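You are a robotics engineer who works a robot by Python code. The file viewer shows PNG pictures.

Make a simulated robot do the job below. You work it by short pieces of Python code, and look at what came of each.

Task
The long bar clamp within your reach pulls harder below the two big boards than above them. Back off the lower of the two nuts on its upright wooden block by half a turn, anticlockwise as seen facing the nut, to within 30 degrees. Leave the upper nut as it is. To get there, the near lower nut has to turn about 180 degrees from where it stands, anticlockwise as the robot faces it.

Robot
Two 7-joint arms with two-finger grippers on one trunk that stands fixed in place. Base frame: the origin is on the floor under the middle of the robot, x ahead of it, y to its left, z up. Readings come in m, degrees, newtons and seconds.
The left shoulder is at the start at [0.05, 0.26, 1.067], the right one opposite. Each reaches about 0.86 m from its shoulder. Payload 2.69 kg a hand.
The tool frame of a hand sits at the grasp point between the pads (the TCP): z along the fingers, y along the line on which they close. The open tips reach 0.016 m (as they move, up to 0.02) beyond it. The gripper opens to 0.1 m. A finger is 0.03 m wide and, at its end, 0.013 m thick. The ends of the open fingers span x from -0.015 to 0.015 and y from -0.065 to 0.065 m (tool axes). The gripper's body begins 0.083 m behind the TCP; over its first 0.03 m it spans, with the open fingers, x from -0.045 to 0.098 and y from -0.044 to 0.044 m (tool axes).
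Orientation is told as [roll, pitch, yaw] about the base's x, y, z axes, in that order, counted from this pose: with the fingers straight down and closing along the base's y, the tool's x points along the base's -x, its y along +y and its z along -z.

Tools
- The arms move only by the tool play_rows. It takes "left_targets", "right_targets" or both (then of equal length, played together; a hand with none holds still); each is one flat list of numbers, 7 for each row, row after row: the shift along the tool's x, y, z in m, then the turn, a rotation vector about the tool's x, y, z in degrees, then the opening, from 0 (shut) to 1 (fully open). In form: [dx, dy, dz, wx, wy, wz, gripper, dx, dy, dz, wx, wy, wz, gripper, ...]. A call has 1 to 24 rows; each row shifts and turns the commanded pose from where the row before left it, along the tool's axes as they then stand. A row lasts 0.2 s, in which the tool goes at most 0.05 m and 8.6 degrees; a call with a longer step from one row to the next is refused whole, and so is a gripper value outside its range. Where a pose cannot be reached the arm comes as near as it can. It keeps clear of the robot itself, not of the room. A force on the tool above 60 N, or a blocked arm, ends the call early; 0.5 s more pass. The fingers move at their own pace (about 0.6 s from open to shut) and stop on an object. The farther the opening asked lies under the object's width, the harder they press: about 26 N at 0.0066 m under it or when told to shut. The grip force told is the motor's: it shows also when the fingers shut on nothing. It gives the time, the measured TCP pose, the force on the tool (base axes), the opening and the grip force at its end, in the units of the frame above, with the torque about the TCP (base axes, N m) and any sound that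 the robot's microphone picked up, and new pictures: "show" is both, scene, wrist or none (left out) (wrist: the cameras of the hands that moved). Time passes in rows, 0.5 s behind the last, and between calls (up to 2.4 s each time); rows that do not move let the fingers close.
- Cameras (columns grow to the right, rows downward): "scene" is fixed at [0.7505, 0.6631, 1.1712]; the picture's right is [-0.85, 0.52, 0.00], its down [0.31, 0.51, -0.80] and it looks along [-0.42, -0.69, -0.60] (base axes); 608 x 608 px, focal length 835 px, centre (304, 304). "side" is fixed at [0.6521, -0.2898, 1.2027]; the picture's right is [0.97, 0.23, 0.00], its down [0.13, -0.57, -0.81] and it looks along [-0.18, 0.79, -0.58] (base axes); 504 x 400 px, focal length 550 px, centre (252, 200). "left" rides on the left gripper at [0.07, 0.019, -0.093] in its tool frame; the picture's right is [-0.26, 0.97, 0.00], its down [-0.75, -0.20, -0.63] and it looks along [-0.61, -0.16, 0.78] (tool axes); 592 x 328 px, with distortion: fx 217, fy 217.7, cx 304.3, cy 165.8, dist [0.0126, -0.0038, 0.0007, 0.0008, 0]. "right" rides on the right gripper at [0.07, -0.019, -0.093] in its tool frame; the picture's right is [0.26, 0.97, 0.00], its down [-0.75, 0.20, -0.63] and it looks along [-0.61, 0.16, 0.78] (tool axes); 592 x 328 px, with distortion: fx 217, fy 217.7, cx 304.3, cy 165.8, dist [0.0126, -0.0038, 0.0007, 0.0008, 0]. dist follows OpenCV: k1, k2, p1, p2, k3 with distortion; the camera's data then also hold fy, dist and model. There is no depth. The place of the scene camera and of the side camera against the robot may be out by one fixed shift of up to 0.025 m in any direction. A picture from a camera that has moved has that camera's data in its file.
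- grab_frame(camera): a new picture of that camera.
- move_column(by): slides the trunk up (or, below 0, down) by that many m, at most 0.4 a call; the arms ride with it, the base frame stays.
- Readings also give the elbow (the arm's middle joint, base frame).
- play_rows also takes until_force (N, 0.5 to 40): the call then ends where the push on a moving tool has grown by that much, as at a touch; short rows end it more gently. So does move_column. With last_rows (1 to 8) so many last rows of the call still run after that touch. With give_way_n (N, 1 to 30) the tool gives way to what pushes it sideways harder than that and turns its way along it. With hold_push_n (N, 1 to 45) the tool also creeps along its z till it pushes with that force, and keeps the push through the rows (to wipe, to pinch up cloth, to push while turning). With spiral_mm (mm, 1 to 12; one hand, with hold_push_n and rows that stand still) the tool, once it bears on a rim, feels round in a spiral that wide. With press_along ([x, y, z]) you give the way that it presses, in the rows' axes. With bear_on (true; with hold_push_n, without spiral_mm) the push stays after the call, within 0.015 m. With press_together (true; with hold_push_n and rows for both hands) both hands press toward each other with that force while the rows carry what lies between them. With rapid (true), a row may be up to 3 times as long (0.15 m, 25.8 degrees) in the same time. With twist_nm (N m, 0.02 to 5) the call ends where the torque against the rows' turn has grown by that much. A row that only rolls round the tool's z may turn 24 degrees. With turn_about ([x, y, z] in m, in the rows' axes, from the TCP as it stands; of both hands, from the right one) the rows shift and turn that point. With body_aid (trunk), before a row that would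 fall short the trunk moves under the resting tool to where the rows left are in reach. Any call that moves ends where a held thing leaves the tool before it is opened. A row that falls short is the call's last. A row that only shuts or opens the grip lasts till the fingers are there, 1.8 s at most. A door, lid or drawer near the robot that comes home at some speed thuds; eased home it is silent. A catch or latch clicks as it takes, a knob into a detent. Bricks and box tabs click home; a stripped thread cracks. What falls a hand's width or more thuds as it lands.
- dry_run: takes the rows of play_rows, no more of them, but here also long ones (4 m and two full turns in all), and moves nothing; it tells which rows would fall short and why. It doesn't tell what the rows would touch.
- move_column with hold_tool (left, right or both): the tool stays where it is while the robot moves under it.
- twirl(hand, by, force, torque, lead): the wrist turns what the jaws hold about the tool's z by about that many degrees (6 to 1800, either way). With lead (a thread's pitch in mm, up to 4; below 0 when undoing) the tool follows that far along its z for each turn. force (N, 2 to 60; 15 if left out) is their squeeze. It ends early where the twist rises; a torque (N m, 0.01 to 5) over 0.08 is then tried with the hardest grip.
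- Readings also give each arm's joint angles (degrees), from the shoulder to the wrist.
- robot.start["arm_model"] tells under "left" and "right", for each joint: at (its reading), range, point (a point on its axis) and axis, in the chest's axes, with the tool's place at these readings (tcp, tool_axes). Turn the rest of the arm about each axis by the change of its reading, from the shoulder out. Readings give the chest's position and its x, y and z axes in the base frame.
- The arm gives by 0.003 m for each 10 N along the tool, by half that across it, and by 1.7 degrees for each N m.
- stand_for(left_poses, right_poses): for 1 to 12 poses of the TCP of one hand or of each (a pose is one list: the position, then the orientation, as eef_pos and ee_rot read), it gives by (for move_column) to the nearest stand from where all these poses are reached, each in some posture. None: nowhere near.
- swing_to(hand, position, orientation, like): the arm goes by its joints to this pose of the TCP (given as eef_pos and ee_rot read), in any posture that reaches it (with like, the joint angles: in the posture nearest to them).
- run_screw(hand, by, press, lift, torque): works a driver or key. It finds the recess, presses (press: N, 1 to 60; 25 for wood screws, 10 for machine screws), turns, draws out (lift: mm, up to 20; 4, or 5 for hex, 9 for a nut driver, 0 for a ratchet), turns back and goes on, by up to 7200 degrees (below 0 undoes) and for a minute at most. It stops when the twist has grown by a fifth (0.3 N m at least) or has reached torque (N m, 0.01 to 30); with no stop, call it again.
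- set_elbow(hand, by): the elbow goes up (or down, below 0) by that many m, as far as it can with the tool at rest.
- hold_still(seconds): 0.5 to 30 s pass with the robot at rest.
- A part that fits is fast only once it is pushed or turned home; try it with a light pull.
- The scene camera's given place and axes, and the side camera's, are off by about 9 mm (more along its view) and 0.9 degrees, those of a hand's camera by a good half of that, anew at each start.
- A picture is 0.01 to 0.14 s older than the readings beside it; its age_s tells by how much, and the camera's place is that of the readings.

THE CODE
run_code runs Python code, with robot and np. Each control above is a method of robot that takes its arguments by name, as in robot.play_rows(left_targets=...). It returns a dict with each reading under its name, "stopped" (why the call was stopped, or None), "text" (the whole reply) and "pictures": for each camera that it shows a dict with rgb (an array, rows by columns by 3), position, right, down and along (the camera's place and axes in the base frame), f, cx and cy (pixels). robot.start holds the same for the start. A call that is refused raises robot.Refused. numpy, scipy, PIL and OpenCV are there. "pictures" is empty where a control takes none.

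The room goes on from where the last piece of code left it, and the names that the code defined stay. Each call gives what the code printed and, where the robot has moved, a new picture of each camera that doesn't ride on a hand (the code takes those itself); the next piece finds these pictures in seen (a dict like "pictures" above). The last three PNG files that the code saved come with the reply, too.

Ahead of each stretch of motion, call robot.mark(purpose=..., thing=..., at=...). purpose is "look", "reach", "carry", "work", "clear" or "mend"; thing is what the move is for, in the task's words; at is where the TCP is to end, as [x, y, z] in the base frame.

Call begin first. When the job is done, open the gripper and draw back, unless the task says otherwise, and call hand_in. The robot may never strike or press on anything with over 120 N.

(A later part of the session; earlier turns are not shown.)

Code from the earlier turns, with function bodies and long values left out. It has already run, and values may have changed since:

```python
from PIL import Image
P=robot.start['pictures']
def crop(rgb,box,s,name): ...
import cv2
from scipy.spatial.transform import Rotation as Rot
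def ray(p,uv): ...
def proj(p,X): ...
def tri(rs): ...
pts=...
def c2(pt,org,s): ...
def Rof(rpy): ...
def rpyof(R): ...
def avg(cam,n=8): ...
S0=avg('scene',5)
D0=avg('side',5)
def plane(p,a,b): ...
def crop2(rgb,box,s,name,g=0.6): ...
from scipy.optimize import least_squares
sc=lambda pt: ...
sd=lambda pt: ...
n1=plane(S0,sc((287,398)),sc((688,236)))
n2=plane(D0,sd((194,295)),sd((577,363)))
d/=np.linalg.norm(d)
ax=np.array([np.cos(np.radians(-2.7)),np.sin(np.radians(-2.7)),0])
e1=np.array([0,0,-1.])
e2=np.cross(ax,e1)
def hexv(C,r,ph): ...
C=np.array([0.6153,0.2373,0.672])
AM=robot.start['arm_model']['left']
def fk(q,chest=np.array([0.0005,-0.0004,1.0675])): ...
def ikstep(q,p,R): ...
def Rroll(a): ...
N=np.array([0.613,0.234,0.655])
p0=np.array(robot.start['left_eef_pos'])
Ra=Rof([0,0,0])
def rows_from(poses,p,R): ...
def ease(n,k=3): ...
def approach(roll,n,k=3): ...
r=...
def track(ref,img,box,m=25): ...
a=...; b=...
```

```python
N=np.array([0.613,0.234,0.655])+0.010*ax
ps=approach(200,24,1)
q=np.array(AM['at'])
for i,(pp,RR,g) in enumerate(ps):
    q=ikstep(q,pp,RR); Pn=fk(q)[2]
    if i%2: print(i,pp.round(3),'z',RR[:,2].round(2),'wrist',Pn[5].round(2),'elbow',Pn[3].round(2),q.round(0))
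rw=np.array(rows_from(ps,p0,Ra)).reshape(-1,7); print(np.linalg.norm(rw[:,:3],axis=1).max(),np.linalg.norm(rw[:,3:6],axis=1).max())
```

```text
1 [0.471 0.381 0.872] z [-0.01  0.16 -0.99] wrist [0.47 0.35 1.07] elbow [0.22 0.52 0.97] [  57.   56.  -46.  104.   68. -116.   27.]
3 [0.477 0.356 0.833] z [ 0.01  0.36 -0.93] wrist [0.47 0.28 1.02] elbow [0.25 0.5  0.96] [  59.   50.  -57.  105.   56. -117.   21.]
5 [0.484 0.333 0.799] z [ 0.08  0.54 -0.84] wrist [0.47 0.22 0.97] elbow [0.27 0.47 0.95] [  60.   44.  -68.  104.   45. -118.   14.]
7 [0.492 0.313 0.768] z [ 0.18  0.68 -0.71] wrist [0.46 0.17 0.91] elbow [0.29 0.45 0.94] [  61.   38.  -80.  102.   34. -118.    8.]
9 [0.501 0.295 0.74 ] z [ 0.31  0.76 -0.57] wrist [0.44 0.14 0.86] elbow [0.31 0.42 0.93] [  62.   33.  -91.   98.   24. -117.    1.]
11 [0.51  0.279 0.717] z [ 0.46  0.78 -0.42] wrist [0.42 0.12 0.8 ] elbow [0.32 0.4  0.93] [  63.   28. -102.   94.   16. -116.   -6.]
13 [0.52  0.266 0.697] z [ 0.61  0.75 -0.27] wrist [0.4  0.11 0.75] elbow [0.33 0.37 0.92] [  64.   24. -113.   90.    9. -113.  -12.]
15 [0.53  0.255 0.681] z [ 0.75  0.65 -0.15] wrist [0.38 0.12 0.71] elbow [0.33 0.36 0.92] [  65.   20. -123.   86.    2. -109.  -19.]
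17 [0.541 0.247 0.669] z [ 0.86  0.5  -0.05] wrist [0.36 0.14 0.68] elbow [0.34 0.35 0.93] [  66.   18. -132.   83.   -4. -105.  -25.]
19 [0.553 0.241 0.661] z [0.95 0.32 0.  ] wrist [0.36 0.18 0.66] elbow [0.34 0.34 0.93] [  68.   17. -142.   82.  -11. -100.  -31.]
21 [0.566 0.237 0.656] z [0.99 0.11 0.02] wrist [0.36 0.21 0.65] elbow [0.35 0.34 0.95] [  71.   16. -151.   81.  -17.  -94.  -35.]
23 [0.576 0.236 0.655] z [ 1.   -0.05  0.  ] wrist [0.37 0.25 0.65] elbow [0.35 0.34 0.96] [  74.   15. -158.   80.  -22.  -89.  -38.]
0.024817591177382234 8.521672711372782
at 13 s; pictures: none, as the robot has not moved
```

```python
def approach2(roll,n,k):
    p1=N-0.045*ax; pc=N-0.12*ax
    rv=Rot.from_matrix(Ra.T@Rroll(0)).as_rotvec()
    return [((1-s)**2*p0+2*s*(1-s)*pc+s*s*p1,Ra@Rot.from_rotvec(rv*s).as_matrix()@Rot.from_euler('z',roll*s,degrees=True).as_matrix(),1-0.62*s) for s in ease(n,k)]
N=np.array([0.613,0.234,0.655])+0.012*ax
chk=robot.dry_run(left_targets=rows_from(approach2(200,15,0)+[(N-0.005*ax,Rroll(200-a),.4) for a in(0,30,60,90,120,150,180,195)],p0,Ra)); print(chk['text'])
def show(r): print({k:v for k,v in r.items() if k.startswith('left') or k in('time','stopped','chest position') or 'sound' in k})
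if 'every row is in reach' in chk['text']:
    ps=approach2(200,24,2)
    robot.mark(purpose='reach',thing='lower nut',at=[float(x) for x in N-0.011*ax])
    r=robot.play_rows(left_targets=rows_from(ps,p0,Ra),rapid=True,show='both'); print(r['text'])
    cp,cR=ps[-1][0],ps[-1][1]
    r1=r; print(r['pictures'].keys())
    print(track(P['scene']['rgb'],r['pictures']['scene']['rgb'],(58,280,120,380),40))
    crop2(r['pictures']['left']['rgb'],(0,0,592,328),2.2,'a.png',.8)
```

```text
every row is in reach
time: 20.3
left_eef_pos: [0.5794, 0.2369, 0.6534]
left_ee_rot: [-89.9, 70.0, 87.4]
left_contact_force: [-0.9, 0.2, 1.0]
left_ft_torque: [-0.01, 0.0, 0.02]
left_opening: 0.038
left_grasp_force: 0.0
left_joint angles: [39.1, 37.7, -91.3, 79.8, -63.5, -61.2, -67.7]
left_elbow: [0.2223, 0.4456, 0.8561]
right_eef_pos: [0.5189, -0.0124, 0.86]
right_ee_rot: [0.0, 0.1, -0.1]
right_contact_force: [0.0, 0.0, 0.1]
right_ft_torque: [0.02, 0.04, -0.02]
right_opening: 0.1001
right_grasp_force: 0.1
right_joint angles: [73.9, 7.5, -67.1, 78.3, 69.3, -106.1, 64.6]
right_elbow: [0.369, -0.2829, 0.9808]
left joints allow a turn about the tool's z of: [110.0, -240.0]
trunk travel left (down, up): [-0.125, 0.198]
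chest position: [0.0005, -0.0004, 1.0671]
chest axes: [[1.0, 0.0, 0.0], [0.0, 1.0, 0.0], [0.0, 0.0, 1.0]]
dict_keys(['scene', 'left'])
(-18.28, 5.88, 0.95)
at 20 s; pictures: scene, side, a.png
```

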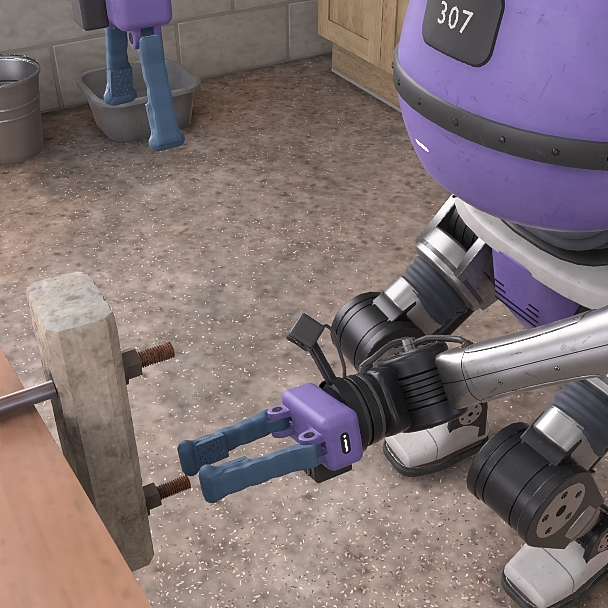

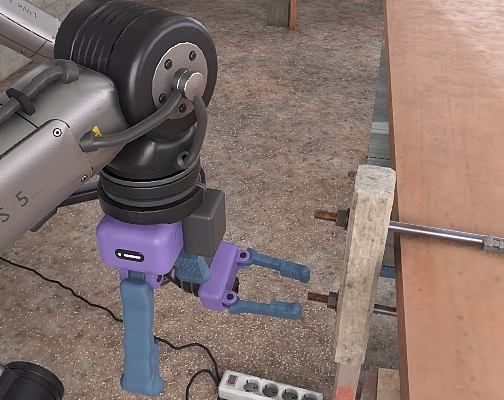

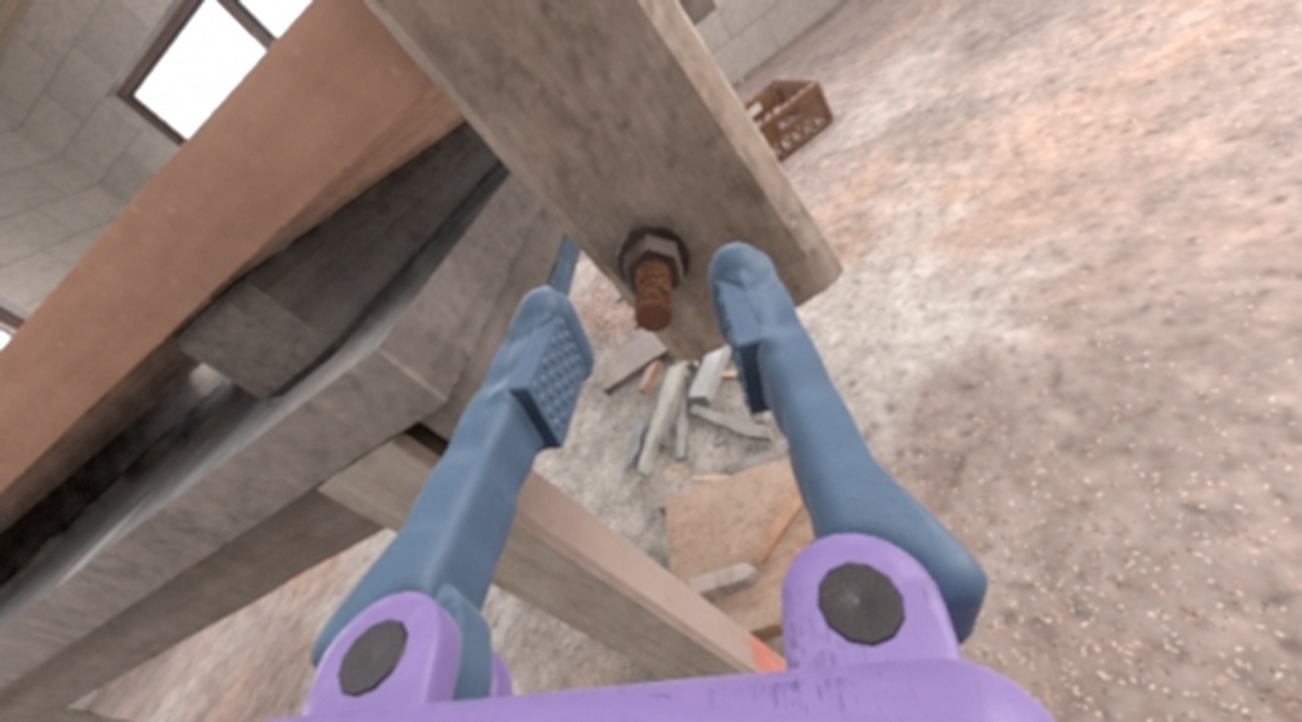

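```python
S1=seen['scene'];D1=seen['side'];L1=r1['pictures']['left']
print(track(P['scene']['rgb'],S1['rgb'],(58,280,120,380),40),track(P['side']['rgb'],D1['rgb'],(346,170,376,240),40))
crop2(S1['rgb'],(135,420,255,520),10,'a.png',.8);crop2(D1['rgb'],(260,250,345,330),14,'b.png',.8);crop2(L1['rgb'],(215,90,370,215),8,'c.png',.7);
```

```text
(-18.32, 5.88, 0.95) (11.26, 1.74, 0.8)
at 20 s; pictures: a.png, b.png, c.png
```

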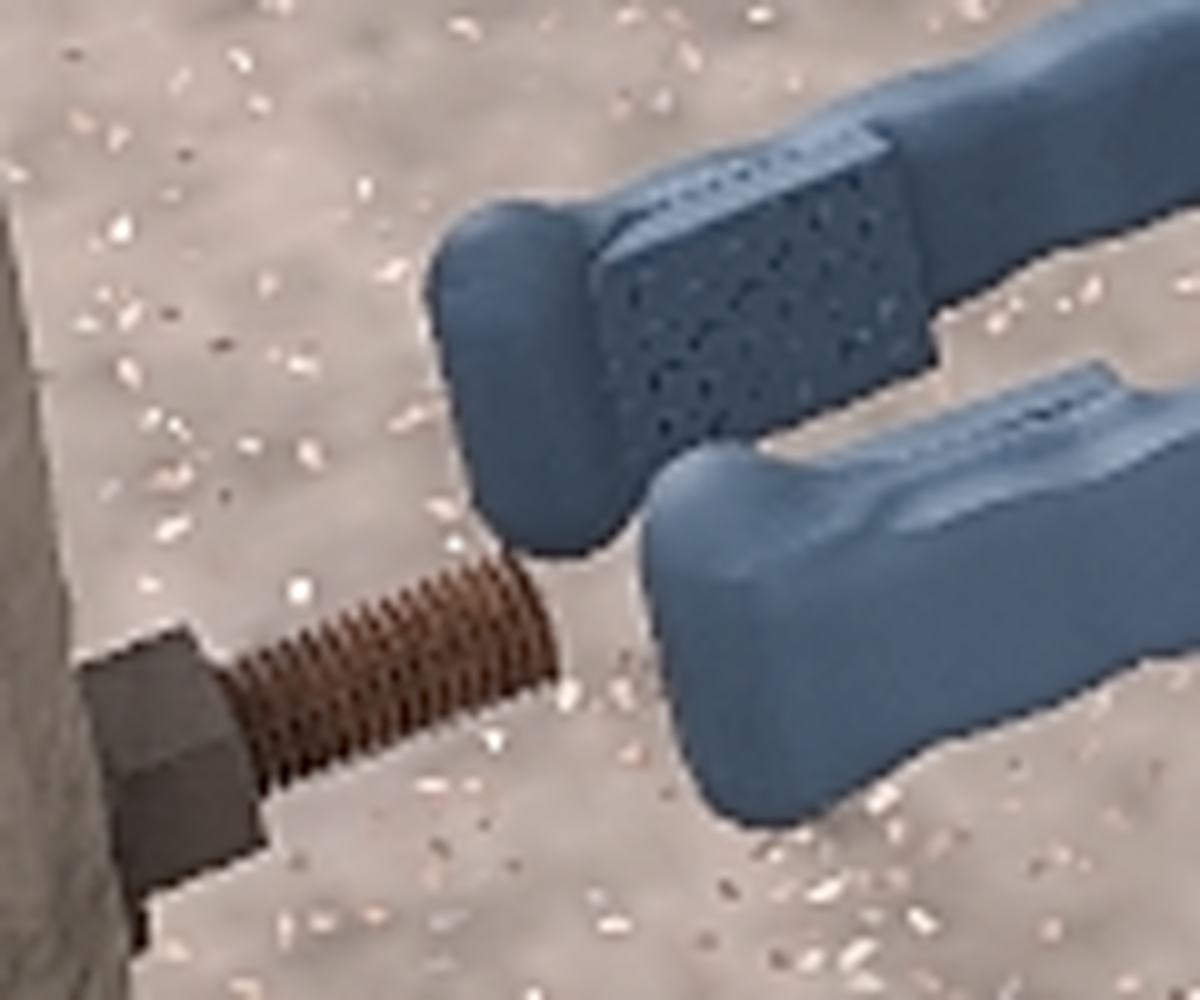

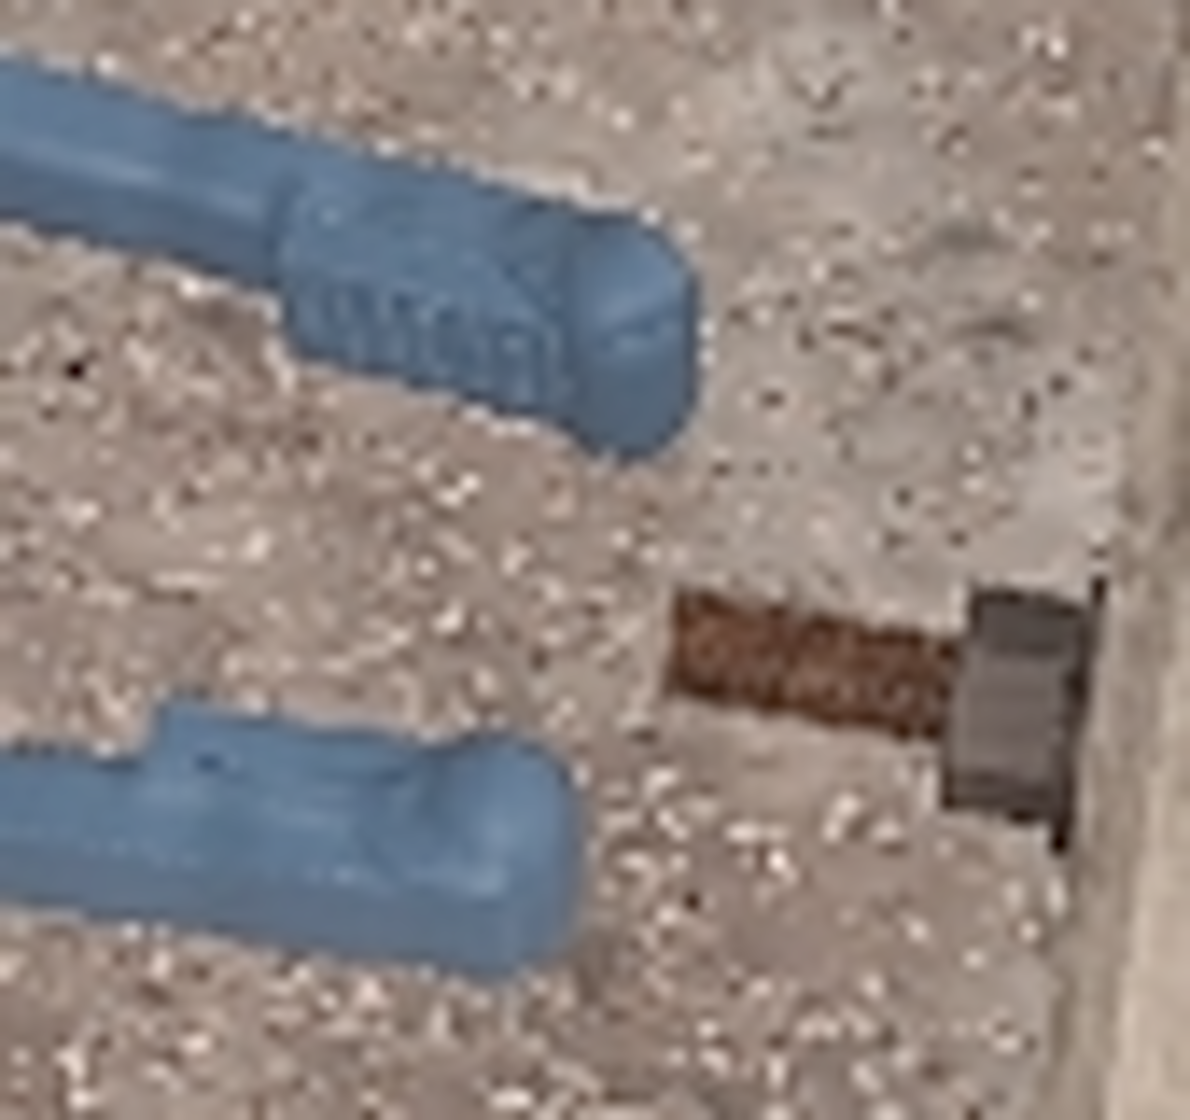

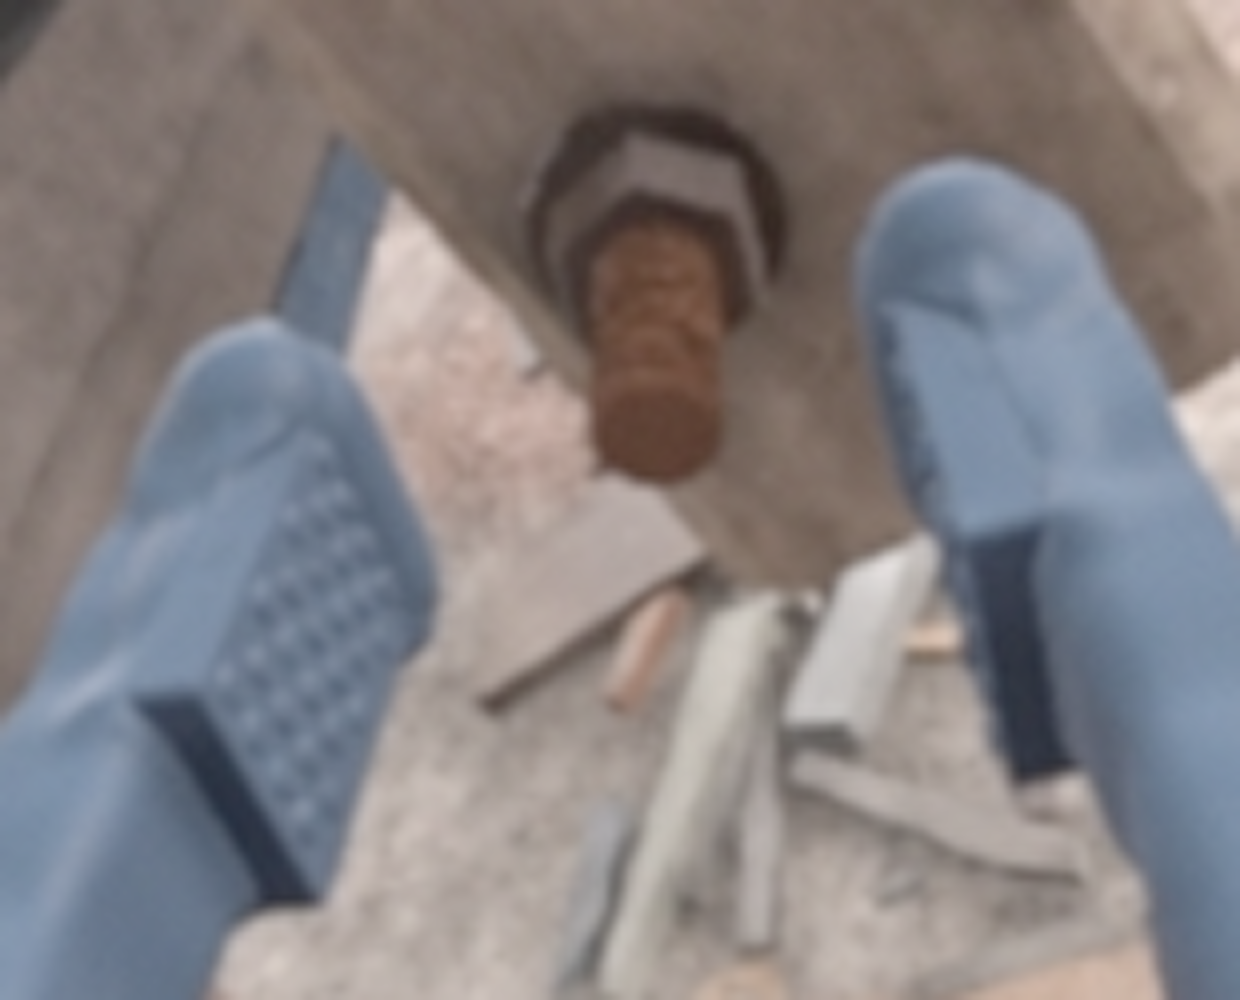

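```python
s1=lambda pt:c2(pt,(135,420),10); d1=lambda pt:c2(pt,(260,250),14); l1=lambda pt:c2(pt,(215,90),8)
tp=np.array(r1['left_eef_pos']);tR=Rof(r1['left_ee_rot'])
print('cmd',cp,'meas',tp,Rot.from_matrix(cR.T@tR).as_rotvec(degrees=True))
Fm=tp+tR@[0,-.026,.013];Fp=tp+tR@[0,.026,.013]; print(Fm,Fp)
def fixcam(p,prs):
    p=dict(p)
    for _ in range(3):
        sh=np.mean([ (X-o)-((X-o)@d)*d for X,uv in prs for o,d in [ray(p,uv)]],0); p['position']=p['position']+sh
    print('res',[(proj(p,X)-uv).round(1) for X,uv in prs]); return p
Sc=fixcam(S1,[(Fp,s1((530,380))),(Fm,s1((746,635)))]); Dc=fixcam(D1,[(Fm,d1((630,337))),(Fp,d1((507,855)))])
print(Sc['position']-S1['position'],Dc['position']-D1['position'])
res={}
for k,a,b,c in[('tip',(533,615),(672,642),(657,432)),('nut',(228,737),(957,697),(658,275))]:
    X,e=tri([ray(Sc,s1(a)),ray(Dc,d1(b))]); res[k]=X; print(k,X,e,'tool',(tR.T@(X-tp)).round(4),'hand px',(proj(L1,X)+.5-[215,90])*8,c)
for y in(-.026,.026):
    for x in(.0085,-.0085): print(x,y,(proj(L1,tp+tR@[x,y,.013])+.5-[215,90])*8)
for k in('ltip','lnut','unut'):
    a,b=pts[k]; print('t0',k,tri([ray(Sc,np.array(a)-.5),ray(Dc,np.array(b)-.5)]))
```

```text
cmd [0.58003663 0.23555451 0.655     ] meas [0.5794 0.2369 0.6534] [-6.03073495e-03 -3.42019975e-02 -2.98468809e-05]
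[0.59353927 0.26069374 0.66228475] [0.59123199 0.21188422 0.64449973]
res [array([-0.3,  0.2]), array([ 0.3, -0.2])]
res [array([-0.4,  1.4]), array([ 0.4, -1.5])]
[ 0.0096951   0.00966172 -0.0115303 ] [-0.00253348 -0.01120925 -0.0112037 ]
tip [0.60254399 0.23765222 0.64742966] [0.0, 0.0] tool [-0.0062  0.0003  0.0231] hand px [750.71699997 471.77839195] (657, 432)
nut [0.62953226 0.23668093 0.64760503] [0.0011, 0.0011] tool [-0.0061 -0.      0.0501] hand px [742.80419577 306.49143692] (658, 275)
0.0085 -0.026 [357.93875935 466.09636146]
-0.0085 -0.026 [439.88068268 637.296954  ]
0.0085 0.026 [1061.7431242   304.09590008]
-0.0085 0.026 [1093.00076176  499.47935104]
t0 ltip (array([0.59010451, 0.23769503, 0.64725636]), [0.0001, 0.0001])
t0 lnut (array([0.61673855, 0.23676302, 0.6486757 ]), [0.0009, 0.0009])
t0 unut (array([0.61594874, 0.23923276, 0.78643061]), [0.0004, 0.0004])
at 20 s; pictures: none, as the robot has not moved
```

```python
def drift(img): return -track(P['scene']['rgb'],img,(58,280,120,380),55)[0]/18.3*0.0126
nut20=tp+tR@np.array([-0.0061,0.0001,0.0501])
dr=drift(robot.grab_frame(camera='scene')['pictures']['scene']['rgb']); print('drift',dr)
goal=nut20+ax*(dr-0.0126+0.00062*3.0+0.004-0.013)
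dl=tR.T@(goal-tp); print(goal,dl)
robot.mark(purpose='reach',thing='lower nut',at=[float(x) for x in goal])
wz=np.array([.12,.22,.26,.22,.12,.06]); wl=np.array([.35,.4,.25,0,0,0]); gs=[.37,.35,.33,.31,.29,.28]
rows=[]
for a,b,g in zip(wz,wl,gs): rows+=[dl[0]*b,dl[1]*b,dl[2]*a,0,0,0,g]
r=robot.play_rows(left_targets=[float(x) for x in rows]); show(r)
err=tR.T@(goal-np.array(r['left_eef_pos'])); print('err',err)
if r['stopped'] is None and np.abs(err).max()<0.0012 and np.linalg.norm(r['left_contact_force'])<8:
    r=robot.play_rows(left_targets=[0,0,0,0,0,0,0]*3); show(r)
def look():
    S=robot.grab_frame(camera='scene')['pictures']['scene'];D=robot.grab_frame(camera='side')['pictures']['side'];L=robot.grab_frame(camera='left')['pictures']['left']
    crop2(S['rgb'],(100,445,220,545),8,'a.png',.8);crop2(D['rgb'],(285,260,370,340),11,'b.png',.8);crop2(L['rgb'],(215,90,370,215),7,'c.png',.7)
    print('block',track(P['scene']['rgb'],S['rgb'],(58,280,120,380),55)); return S,D,L
V2=look(); r2=r
```

```text
drift 0.013777377049180327
[0.62357882 0.23681642 0.64760377] [-0.00610356  0.00010063  0.04413738]
{'stopped': None, 'time': 24.1, 'left_eef_pos': [0.6242, 0.2376, 0.649], 'left_ee_rot': [-90.2, 70.1, 87.0], 'left_contact_force': [0.2, -0.1, -0.2], 'left_ft_torque': [-0.04, 0.0, -0.04], 'left_opening': 0.029, 'left_grasp_force': 0.1, 'left_joint angles': [41.6, 32.6, -90.3, 69.3, -64.5, -56.2, -63.3], 'left_elbow': [0.2401, 0.416, 0.8493], "left joints allow a turn about the tool's z of": [130.0, -240.0], 'chest position': [0.0005, -0.0004, 1.067]}
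err [-0.00103467  0.0012406  -0.00058283]
block (-21.77, 7.0, 0.94)
at 25 s; pictures: scene, side, a.png, b.png, c.png
```

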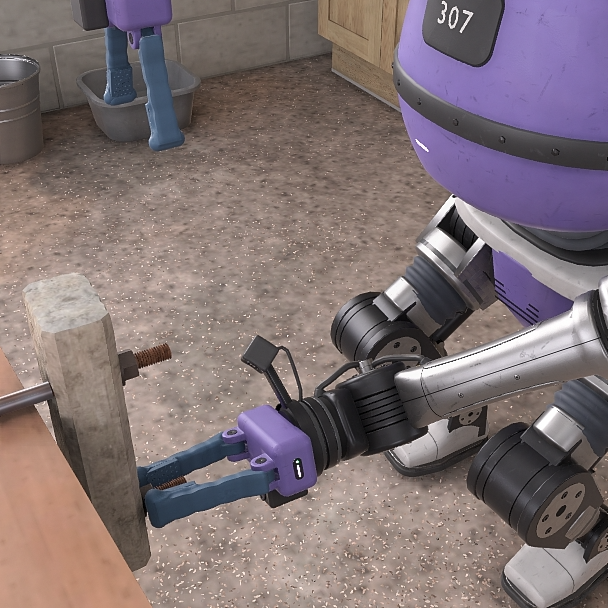

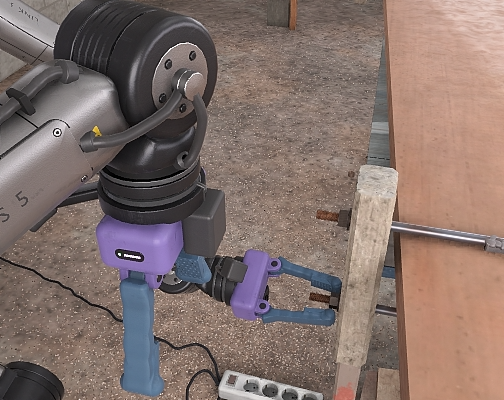

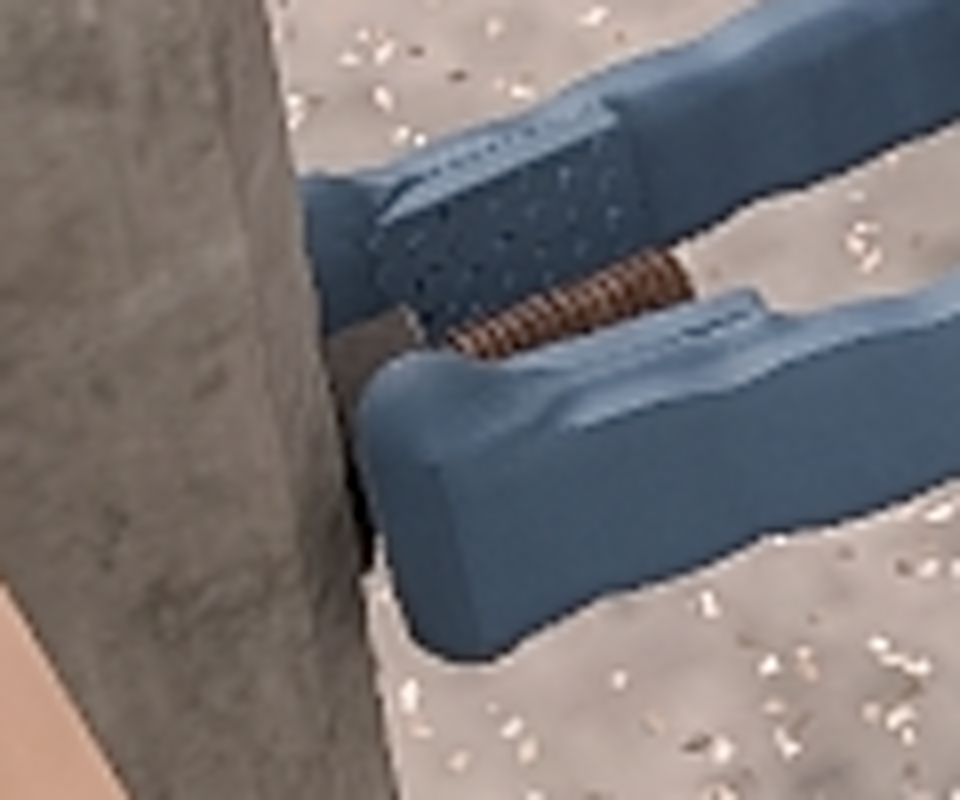

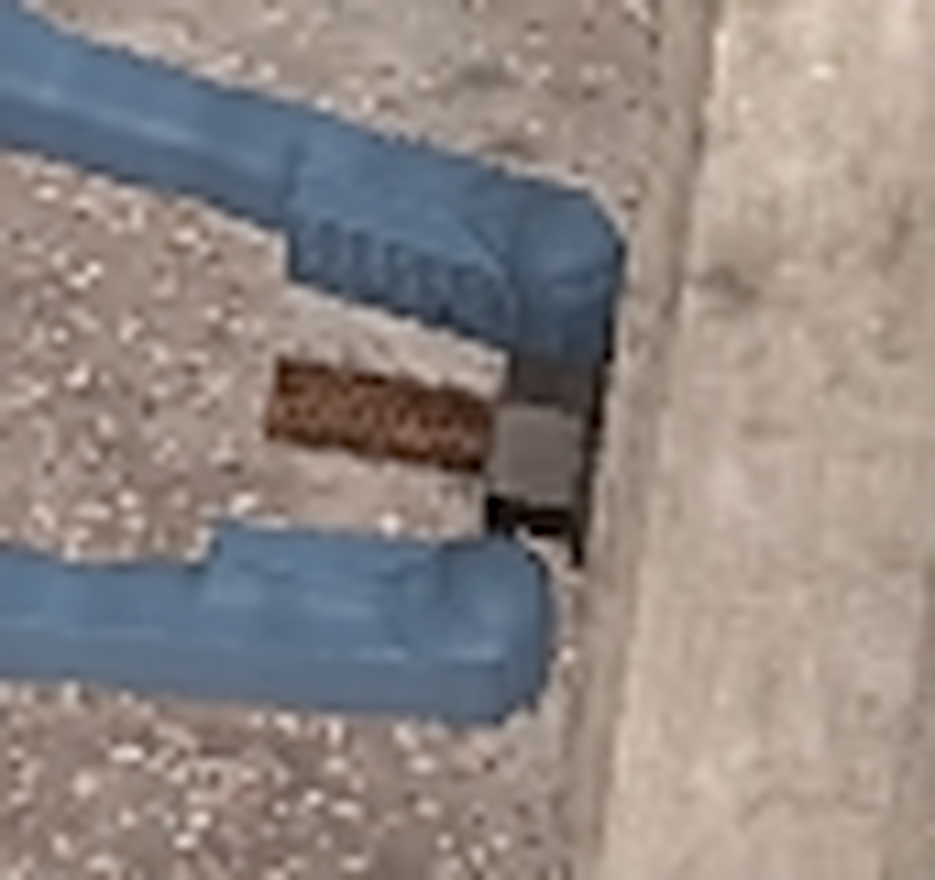

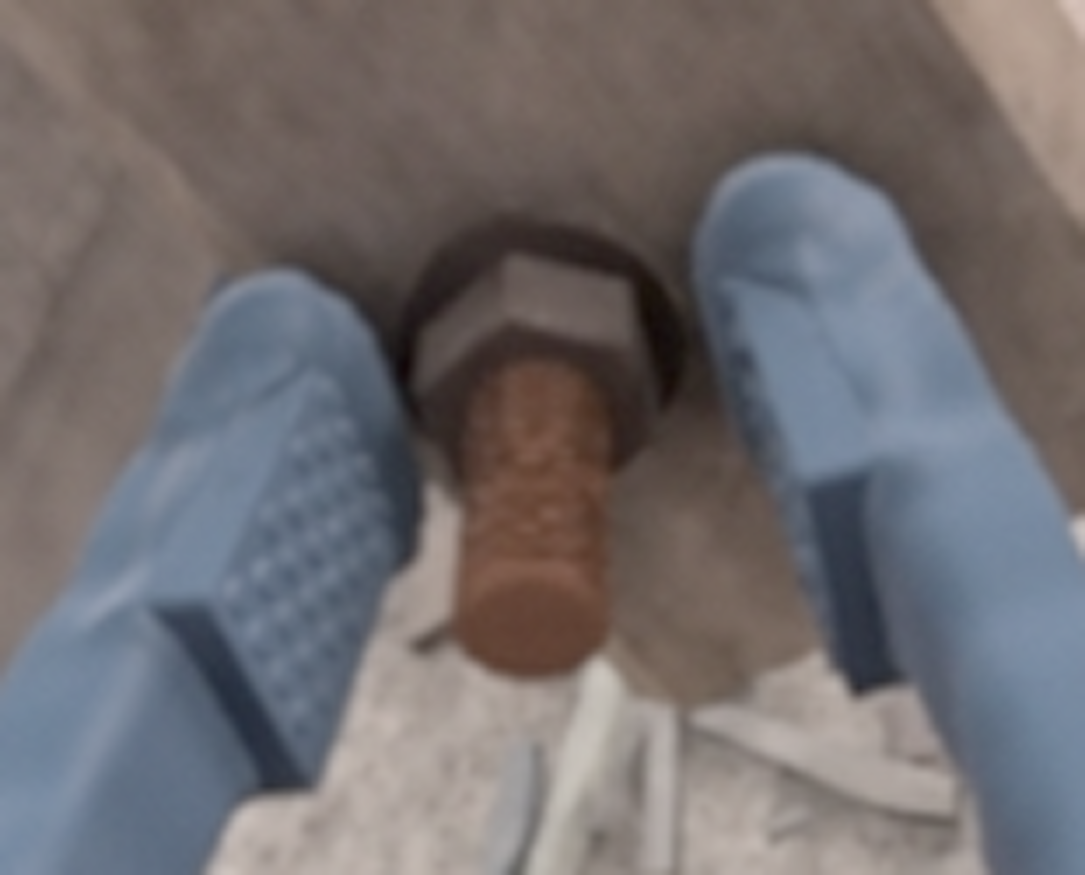

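```python
S2,D2,L2=V2
tp2=np.array(r2['left_eef_pos']);tR2=Rof(r2['left_ee_rot'])
s2=lambda pt:c2(pt,(100,445),8); d2=lambda pt:c2(pt,(285,260),11); l2=lambda pt:c2(pt,(215,90),7)
Fm=tp2+tR2@[0,-.0205,.013];Fp=tp2+tR2@[0,.0205,.013]
Sc2=fixcam(S2,[(Fp,s2((333,312))),(Fm,s2((446,507)))]); Dc2=fixcam(D2,[(Fm,d2((565,285))),(Fp,d2((497,631)))])
off=np.array([-90,-33])/8
for k,a,b,c in[('tip',(689,297),(272,399),(532,618)),('nut',(445,395),(493,436),(537,415))]:
    X,e=tri([ray(Sc2,s2(a)),ray(Dc2,d2(b))]); print(k,X,e,'tool',(tR2.T@(X-tp2)).round(4),'hand px',(proj(L2,X)+off+.5-[215,90])*7,c)
    o,d=ray(L2,l2(c)-off); z=(tR2.T@(X-tp2))[2]; o=tR2.T@(o-tp2); d=tR2.T@d; print('  hand cam',(o+d*(z-o[2])/d[2]).round(4))
# pad rear corners give the hand's own mid-plane
for c in[(212,602),(806,487),(308,785),(855,693)]:
    o,d=ray(L2,l2(c)-off); o=tR2.T@(o-tp2); d=tR2.T@d; print(c,(o+d*(-.019-o[2])/d[2]).round(4))
print(tR2.T@(L2['position']-tp2),tR.T@(L1['position']-tp))
```

```text
res [array([-0.5,  1.3]), array([ 0.5, -1.4])]
res [array([-0.4,  2. ]), array([ 0.4, -2.1])]
tip [0.60530737 0.23932273 0.64874953] [0.0006, 0.0006] tool [-0.0005 -0.0007 -0.019 ] hand px [535.57686261 649.50720293] (532, 618)
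  hand cam [ 0.0024 -0.0001 -0.019 ]
nut [0.63206181 0.23882516 0.64938848] [0.0001, 0.0001] tool [-0.0002 -0.0016  0.0078] hand px [525.92195716 419.31890117] (537, 415)
  hand cam [-0.     -0.0006  0.0078]
(212, 602) [ 0.0093 -0.0203 -0.019 ]
(806, 487) [ 0.0088  0.0194 -0.019 ]
(308, 785) [-0.0095 -0.0206 -0.019 ]
(855, 693) [-0.0102  0.0198 -0.019 ]
[ 0.06982301  0.0192218  -0.09348989] [ 0.07166753  0.01842313 -0.09317362]
at 25 s; pictures: none, as the robot has not moved
```

```python
robot.mark(purpose='reach',thing='lower nut',at=[0.6255,0.2382,0.649])
r=robot.play_rows(left_targets=[0,-0.0007,0.0011,0,0,0,0.2]+[0,0,0,0,0,0,0]*2); show(r); r3=r
L3=robot.grab_frame(camera='left')['pictures']['left']
def turnrows(angs,dz_total,lat=(0,0)):
    rows=[];acc=0;n=len(angs)
    for a in angs:
        v=Rot.from_euler('z',acc,degrees=True).as_matrix()@np.array([lat[0]/n,lat[1]/n,dz_total/n])
        rows+=[*v,0,0,-a,0]; acc+=a
    return [float(x) for x in rows]
if r['stopped'] is None and 0.0135<r['left_opening']<0.0195 and np.linalg.norm(r['left_contact_force'])<15:
    robot.mark(purpose='work',thing='lower nut',at=[0.627,0.238,0.649])
    r=robot.play_rows(left_targets=turnrows([5,8,8,8,8,8],0.0008),twist_nm=1.0); print(r['text'][:420]); r4=r
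V4=look()
```

```text
{'stopped': None, 'time': 25.6, 'left_eef_pos': [0.6252, 0.2383, 0.6489], 'left_ee_rot': [-90.2, 70.1, 87.1], 'left_contact_force': [2.5, -1.1, 0.5], 'left_mean force': [0.69, -0.5, 1.23], 'left_ft_torque': [0.03, 0.04, 0.07], 'left_opening': 0.019, 'left_grasp_force': 26.4, 'left_joint angles': [41.7, 32.5, -90.2, 68.8, -64.6, -55.9, -63.0], 'left_elbow': [0.2401, 0.416, 0.8493], "left joints allow a turn about the tool's z of": [130.0, -240.0], 'chest position': [0.0005, -0.0004, 1.067]}
time: 27.4
left_eef_pos: [0.6274, 0.2371, 0.65]
left_ee_rot: [90.6, 64.9, -92.2]
left_contact_force: [16.5, -0.7, -0.2]
left_ft_torque: [0.07, 0.01, 0.1]
left_opening: 0.0193
left_grasp_force: 26.2
left_joint angles: [38.5, 32.2, -84.4, 68.5, -68.0, -53.3, -19.2]
left_elbow: [0.234, 0.4174, 0.8441]
right_eef_pos: [0.5191, -0.0124, 0.8599]
right_ee_rot: [0.0, 0.1, -0.1]
right_contact_force: [-1.4, 0.7, 0.5]
right_ft_t
block (-29.51, 9.16, 0.92)
at 28 s; pictures: scene, side, a.png, b.png, c.png
```

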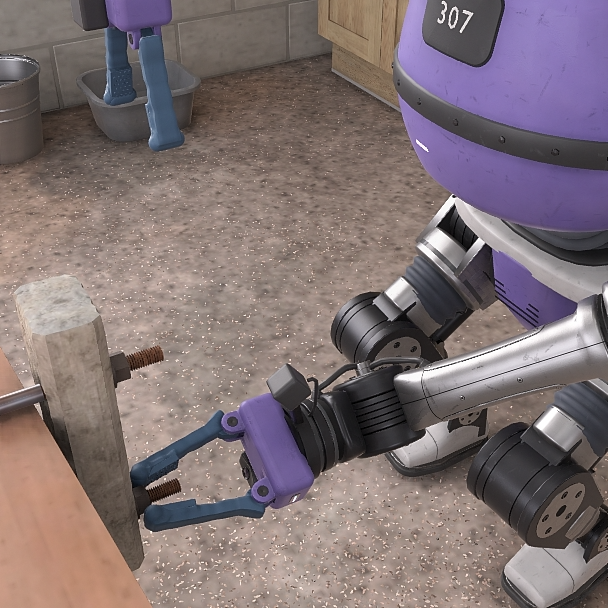

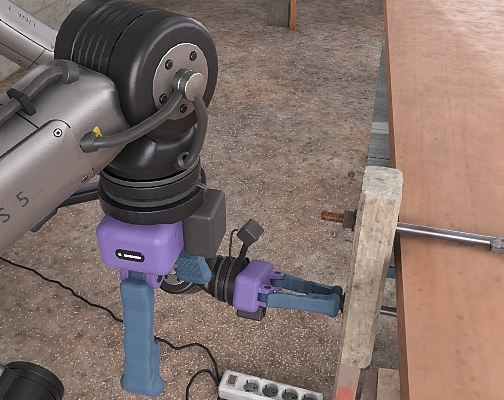

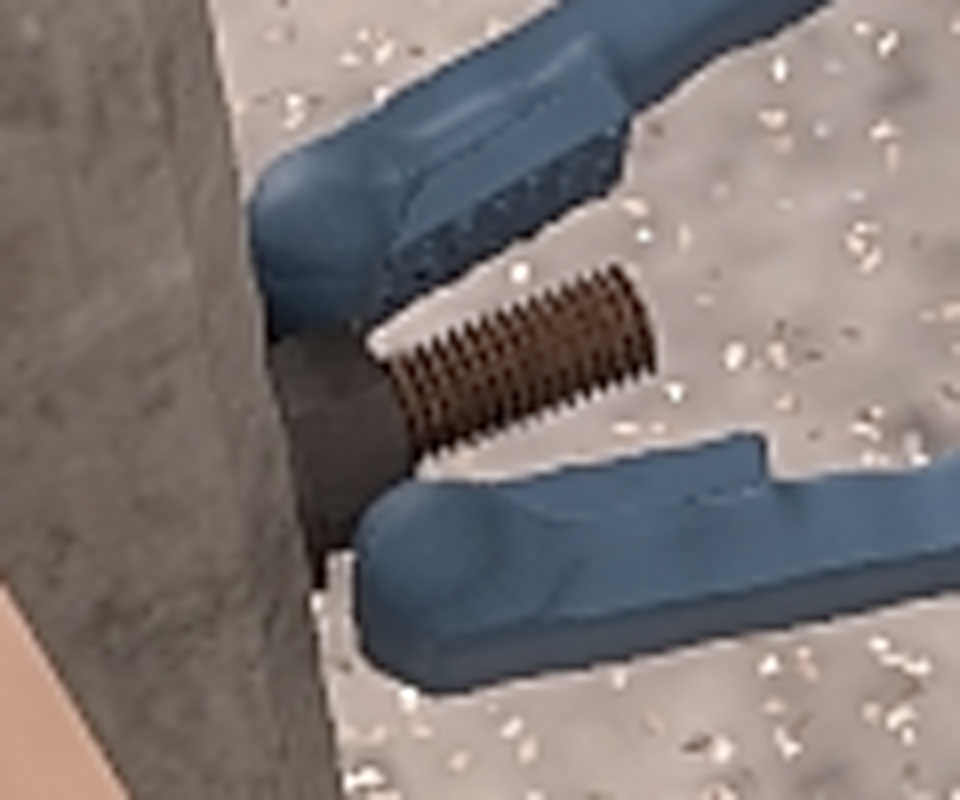

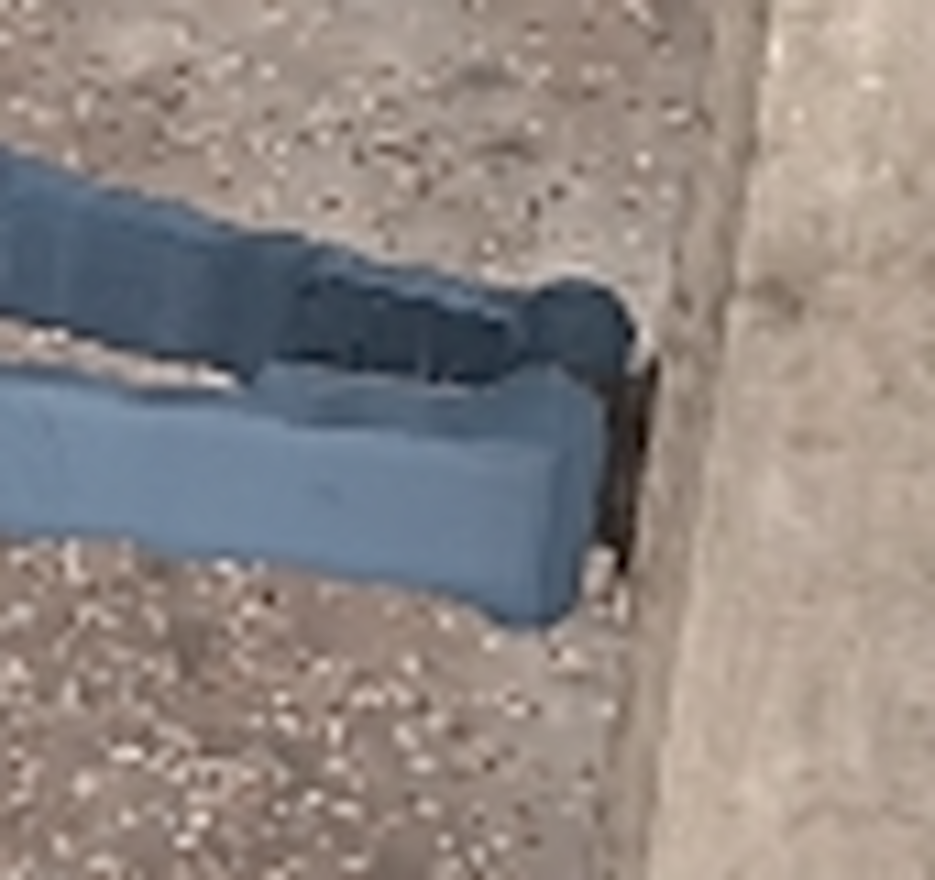

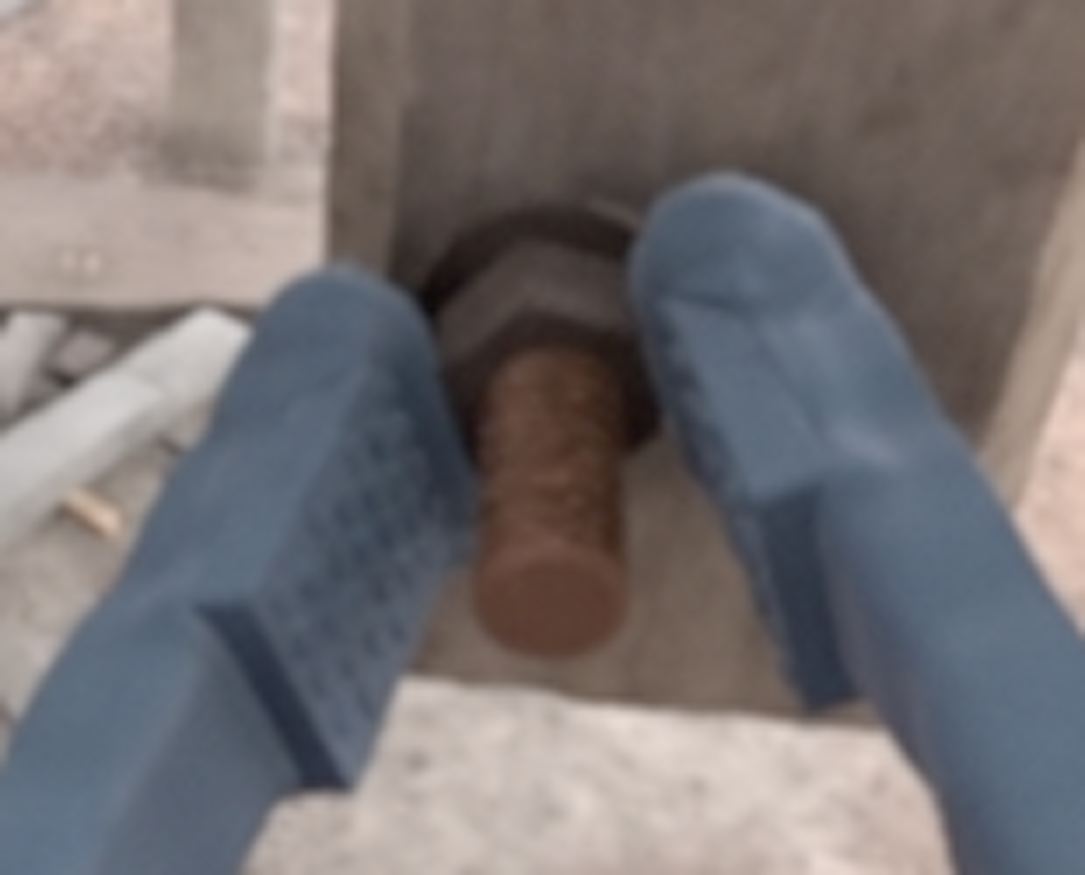

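```python
robot.mark(purpose='work',thing='lower nut',at=[0.631,0.238,0.649])
angs=[8.5]*15+[6,3]
dz=np.array([1.0,.8,.6,.4]+[.25]*11+[.15,.1])/1000
rows=[]
for a,z in zip(angs,dz): rows+=[0,0,float(z),0,0,-a,0]
r=robot.play_rows(left_targets=rows,twist_nm=1.0); show(r); r5=r
V5=look()
for rr in(r4,r5): print(Rot.from_matrix(Rof(r3['left_ee_rot']).T@Rof(rr['left_ee_rot'])).as_rotvec(degrees=True))
print([l for l in r['text'].split('\n') if not l.startswith(('left','right','chest','trunk','time'))])
```

```text
{'stopped': None, 'time': 31.7, 'left_eef_pos': [0.6244, 0.2356, 0.6487], 'left_ee_rot': [90.3, -71.7, -93.2], 'left_contact_force': [-12.2, -0.9, 0.5], 'left_ft_torque': [0.09, -0.03, -0.19], 'left_opening': 0.012, 'left_grasp_force': 25.7, 'left_joint angles': [30.9, 30.8, -70.6, 68.5, -76.0, -46.8, 114.7], 'left_elbow': [0.2052, 0.4158, 0.8171], "left joints allow a turn about the tool's z of": [300.0, -60.0], 'chest position': [-0.0007, -0.0002, 1.0661]}
block (-38.88, 10.64, 0.91)
[-4.08681105e-02  1.89660960e-01 -4.49987282e+01]
[1.41970722e-01 2.85697389e-01 1.78399307e+02]
[]
at 32 s; pictures: scene, side, a.png, b.png, c.png
```

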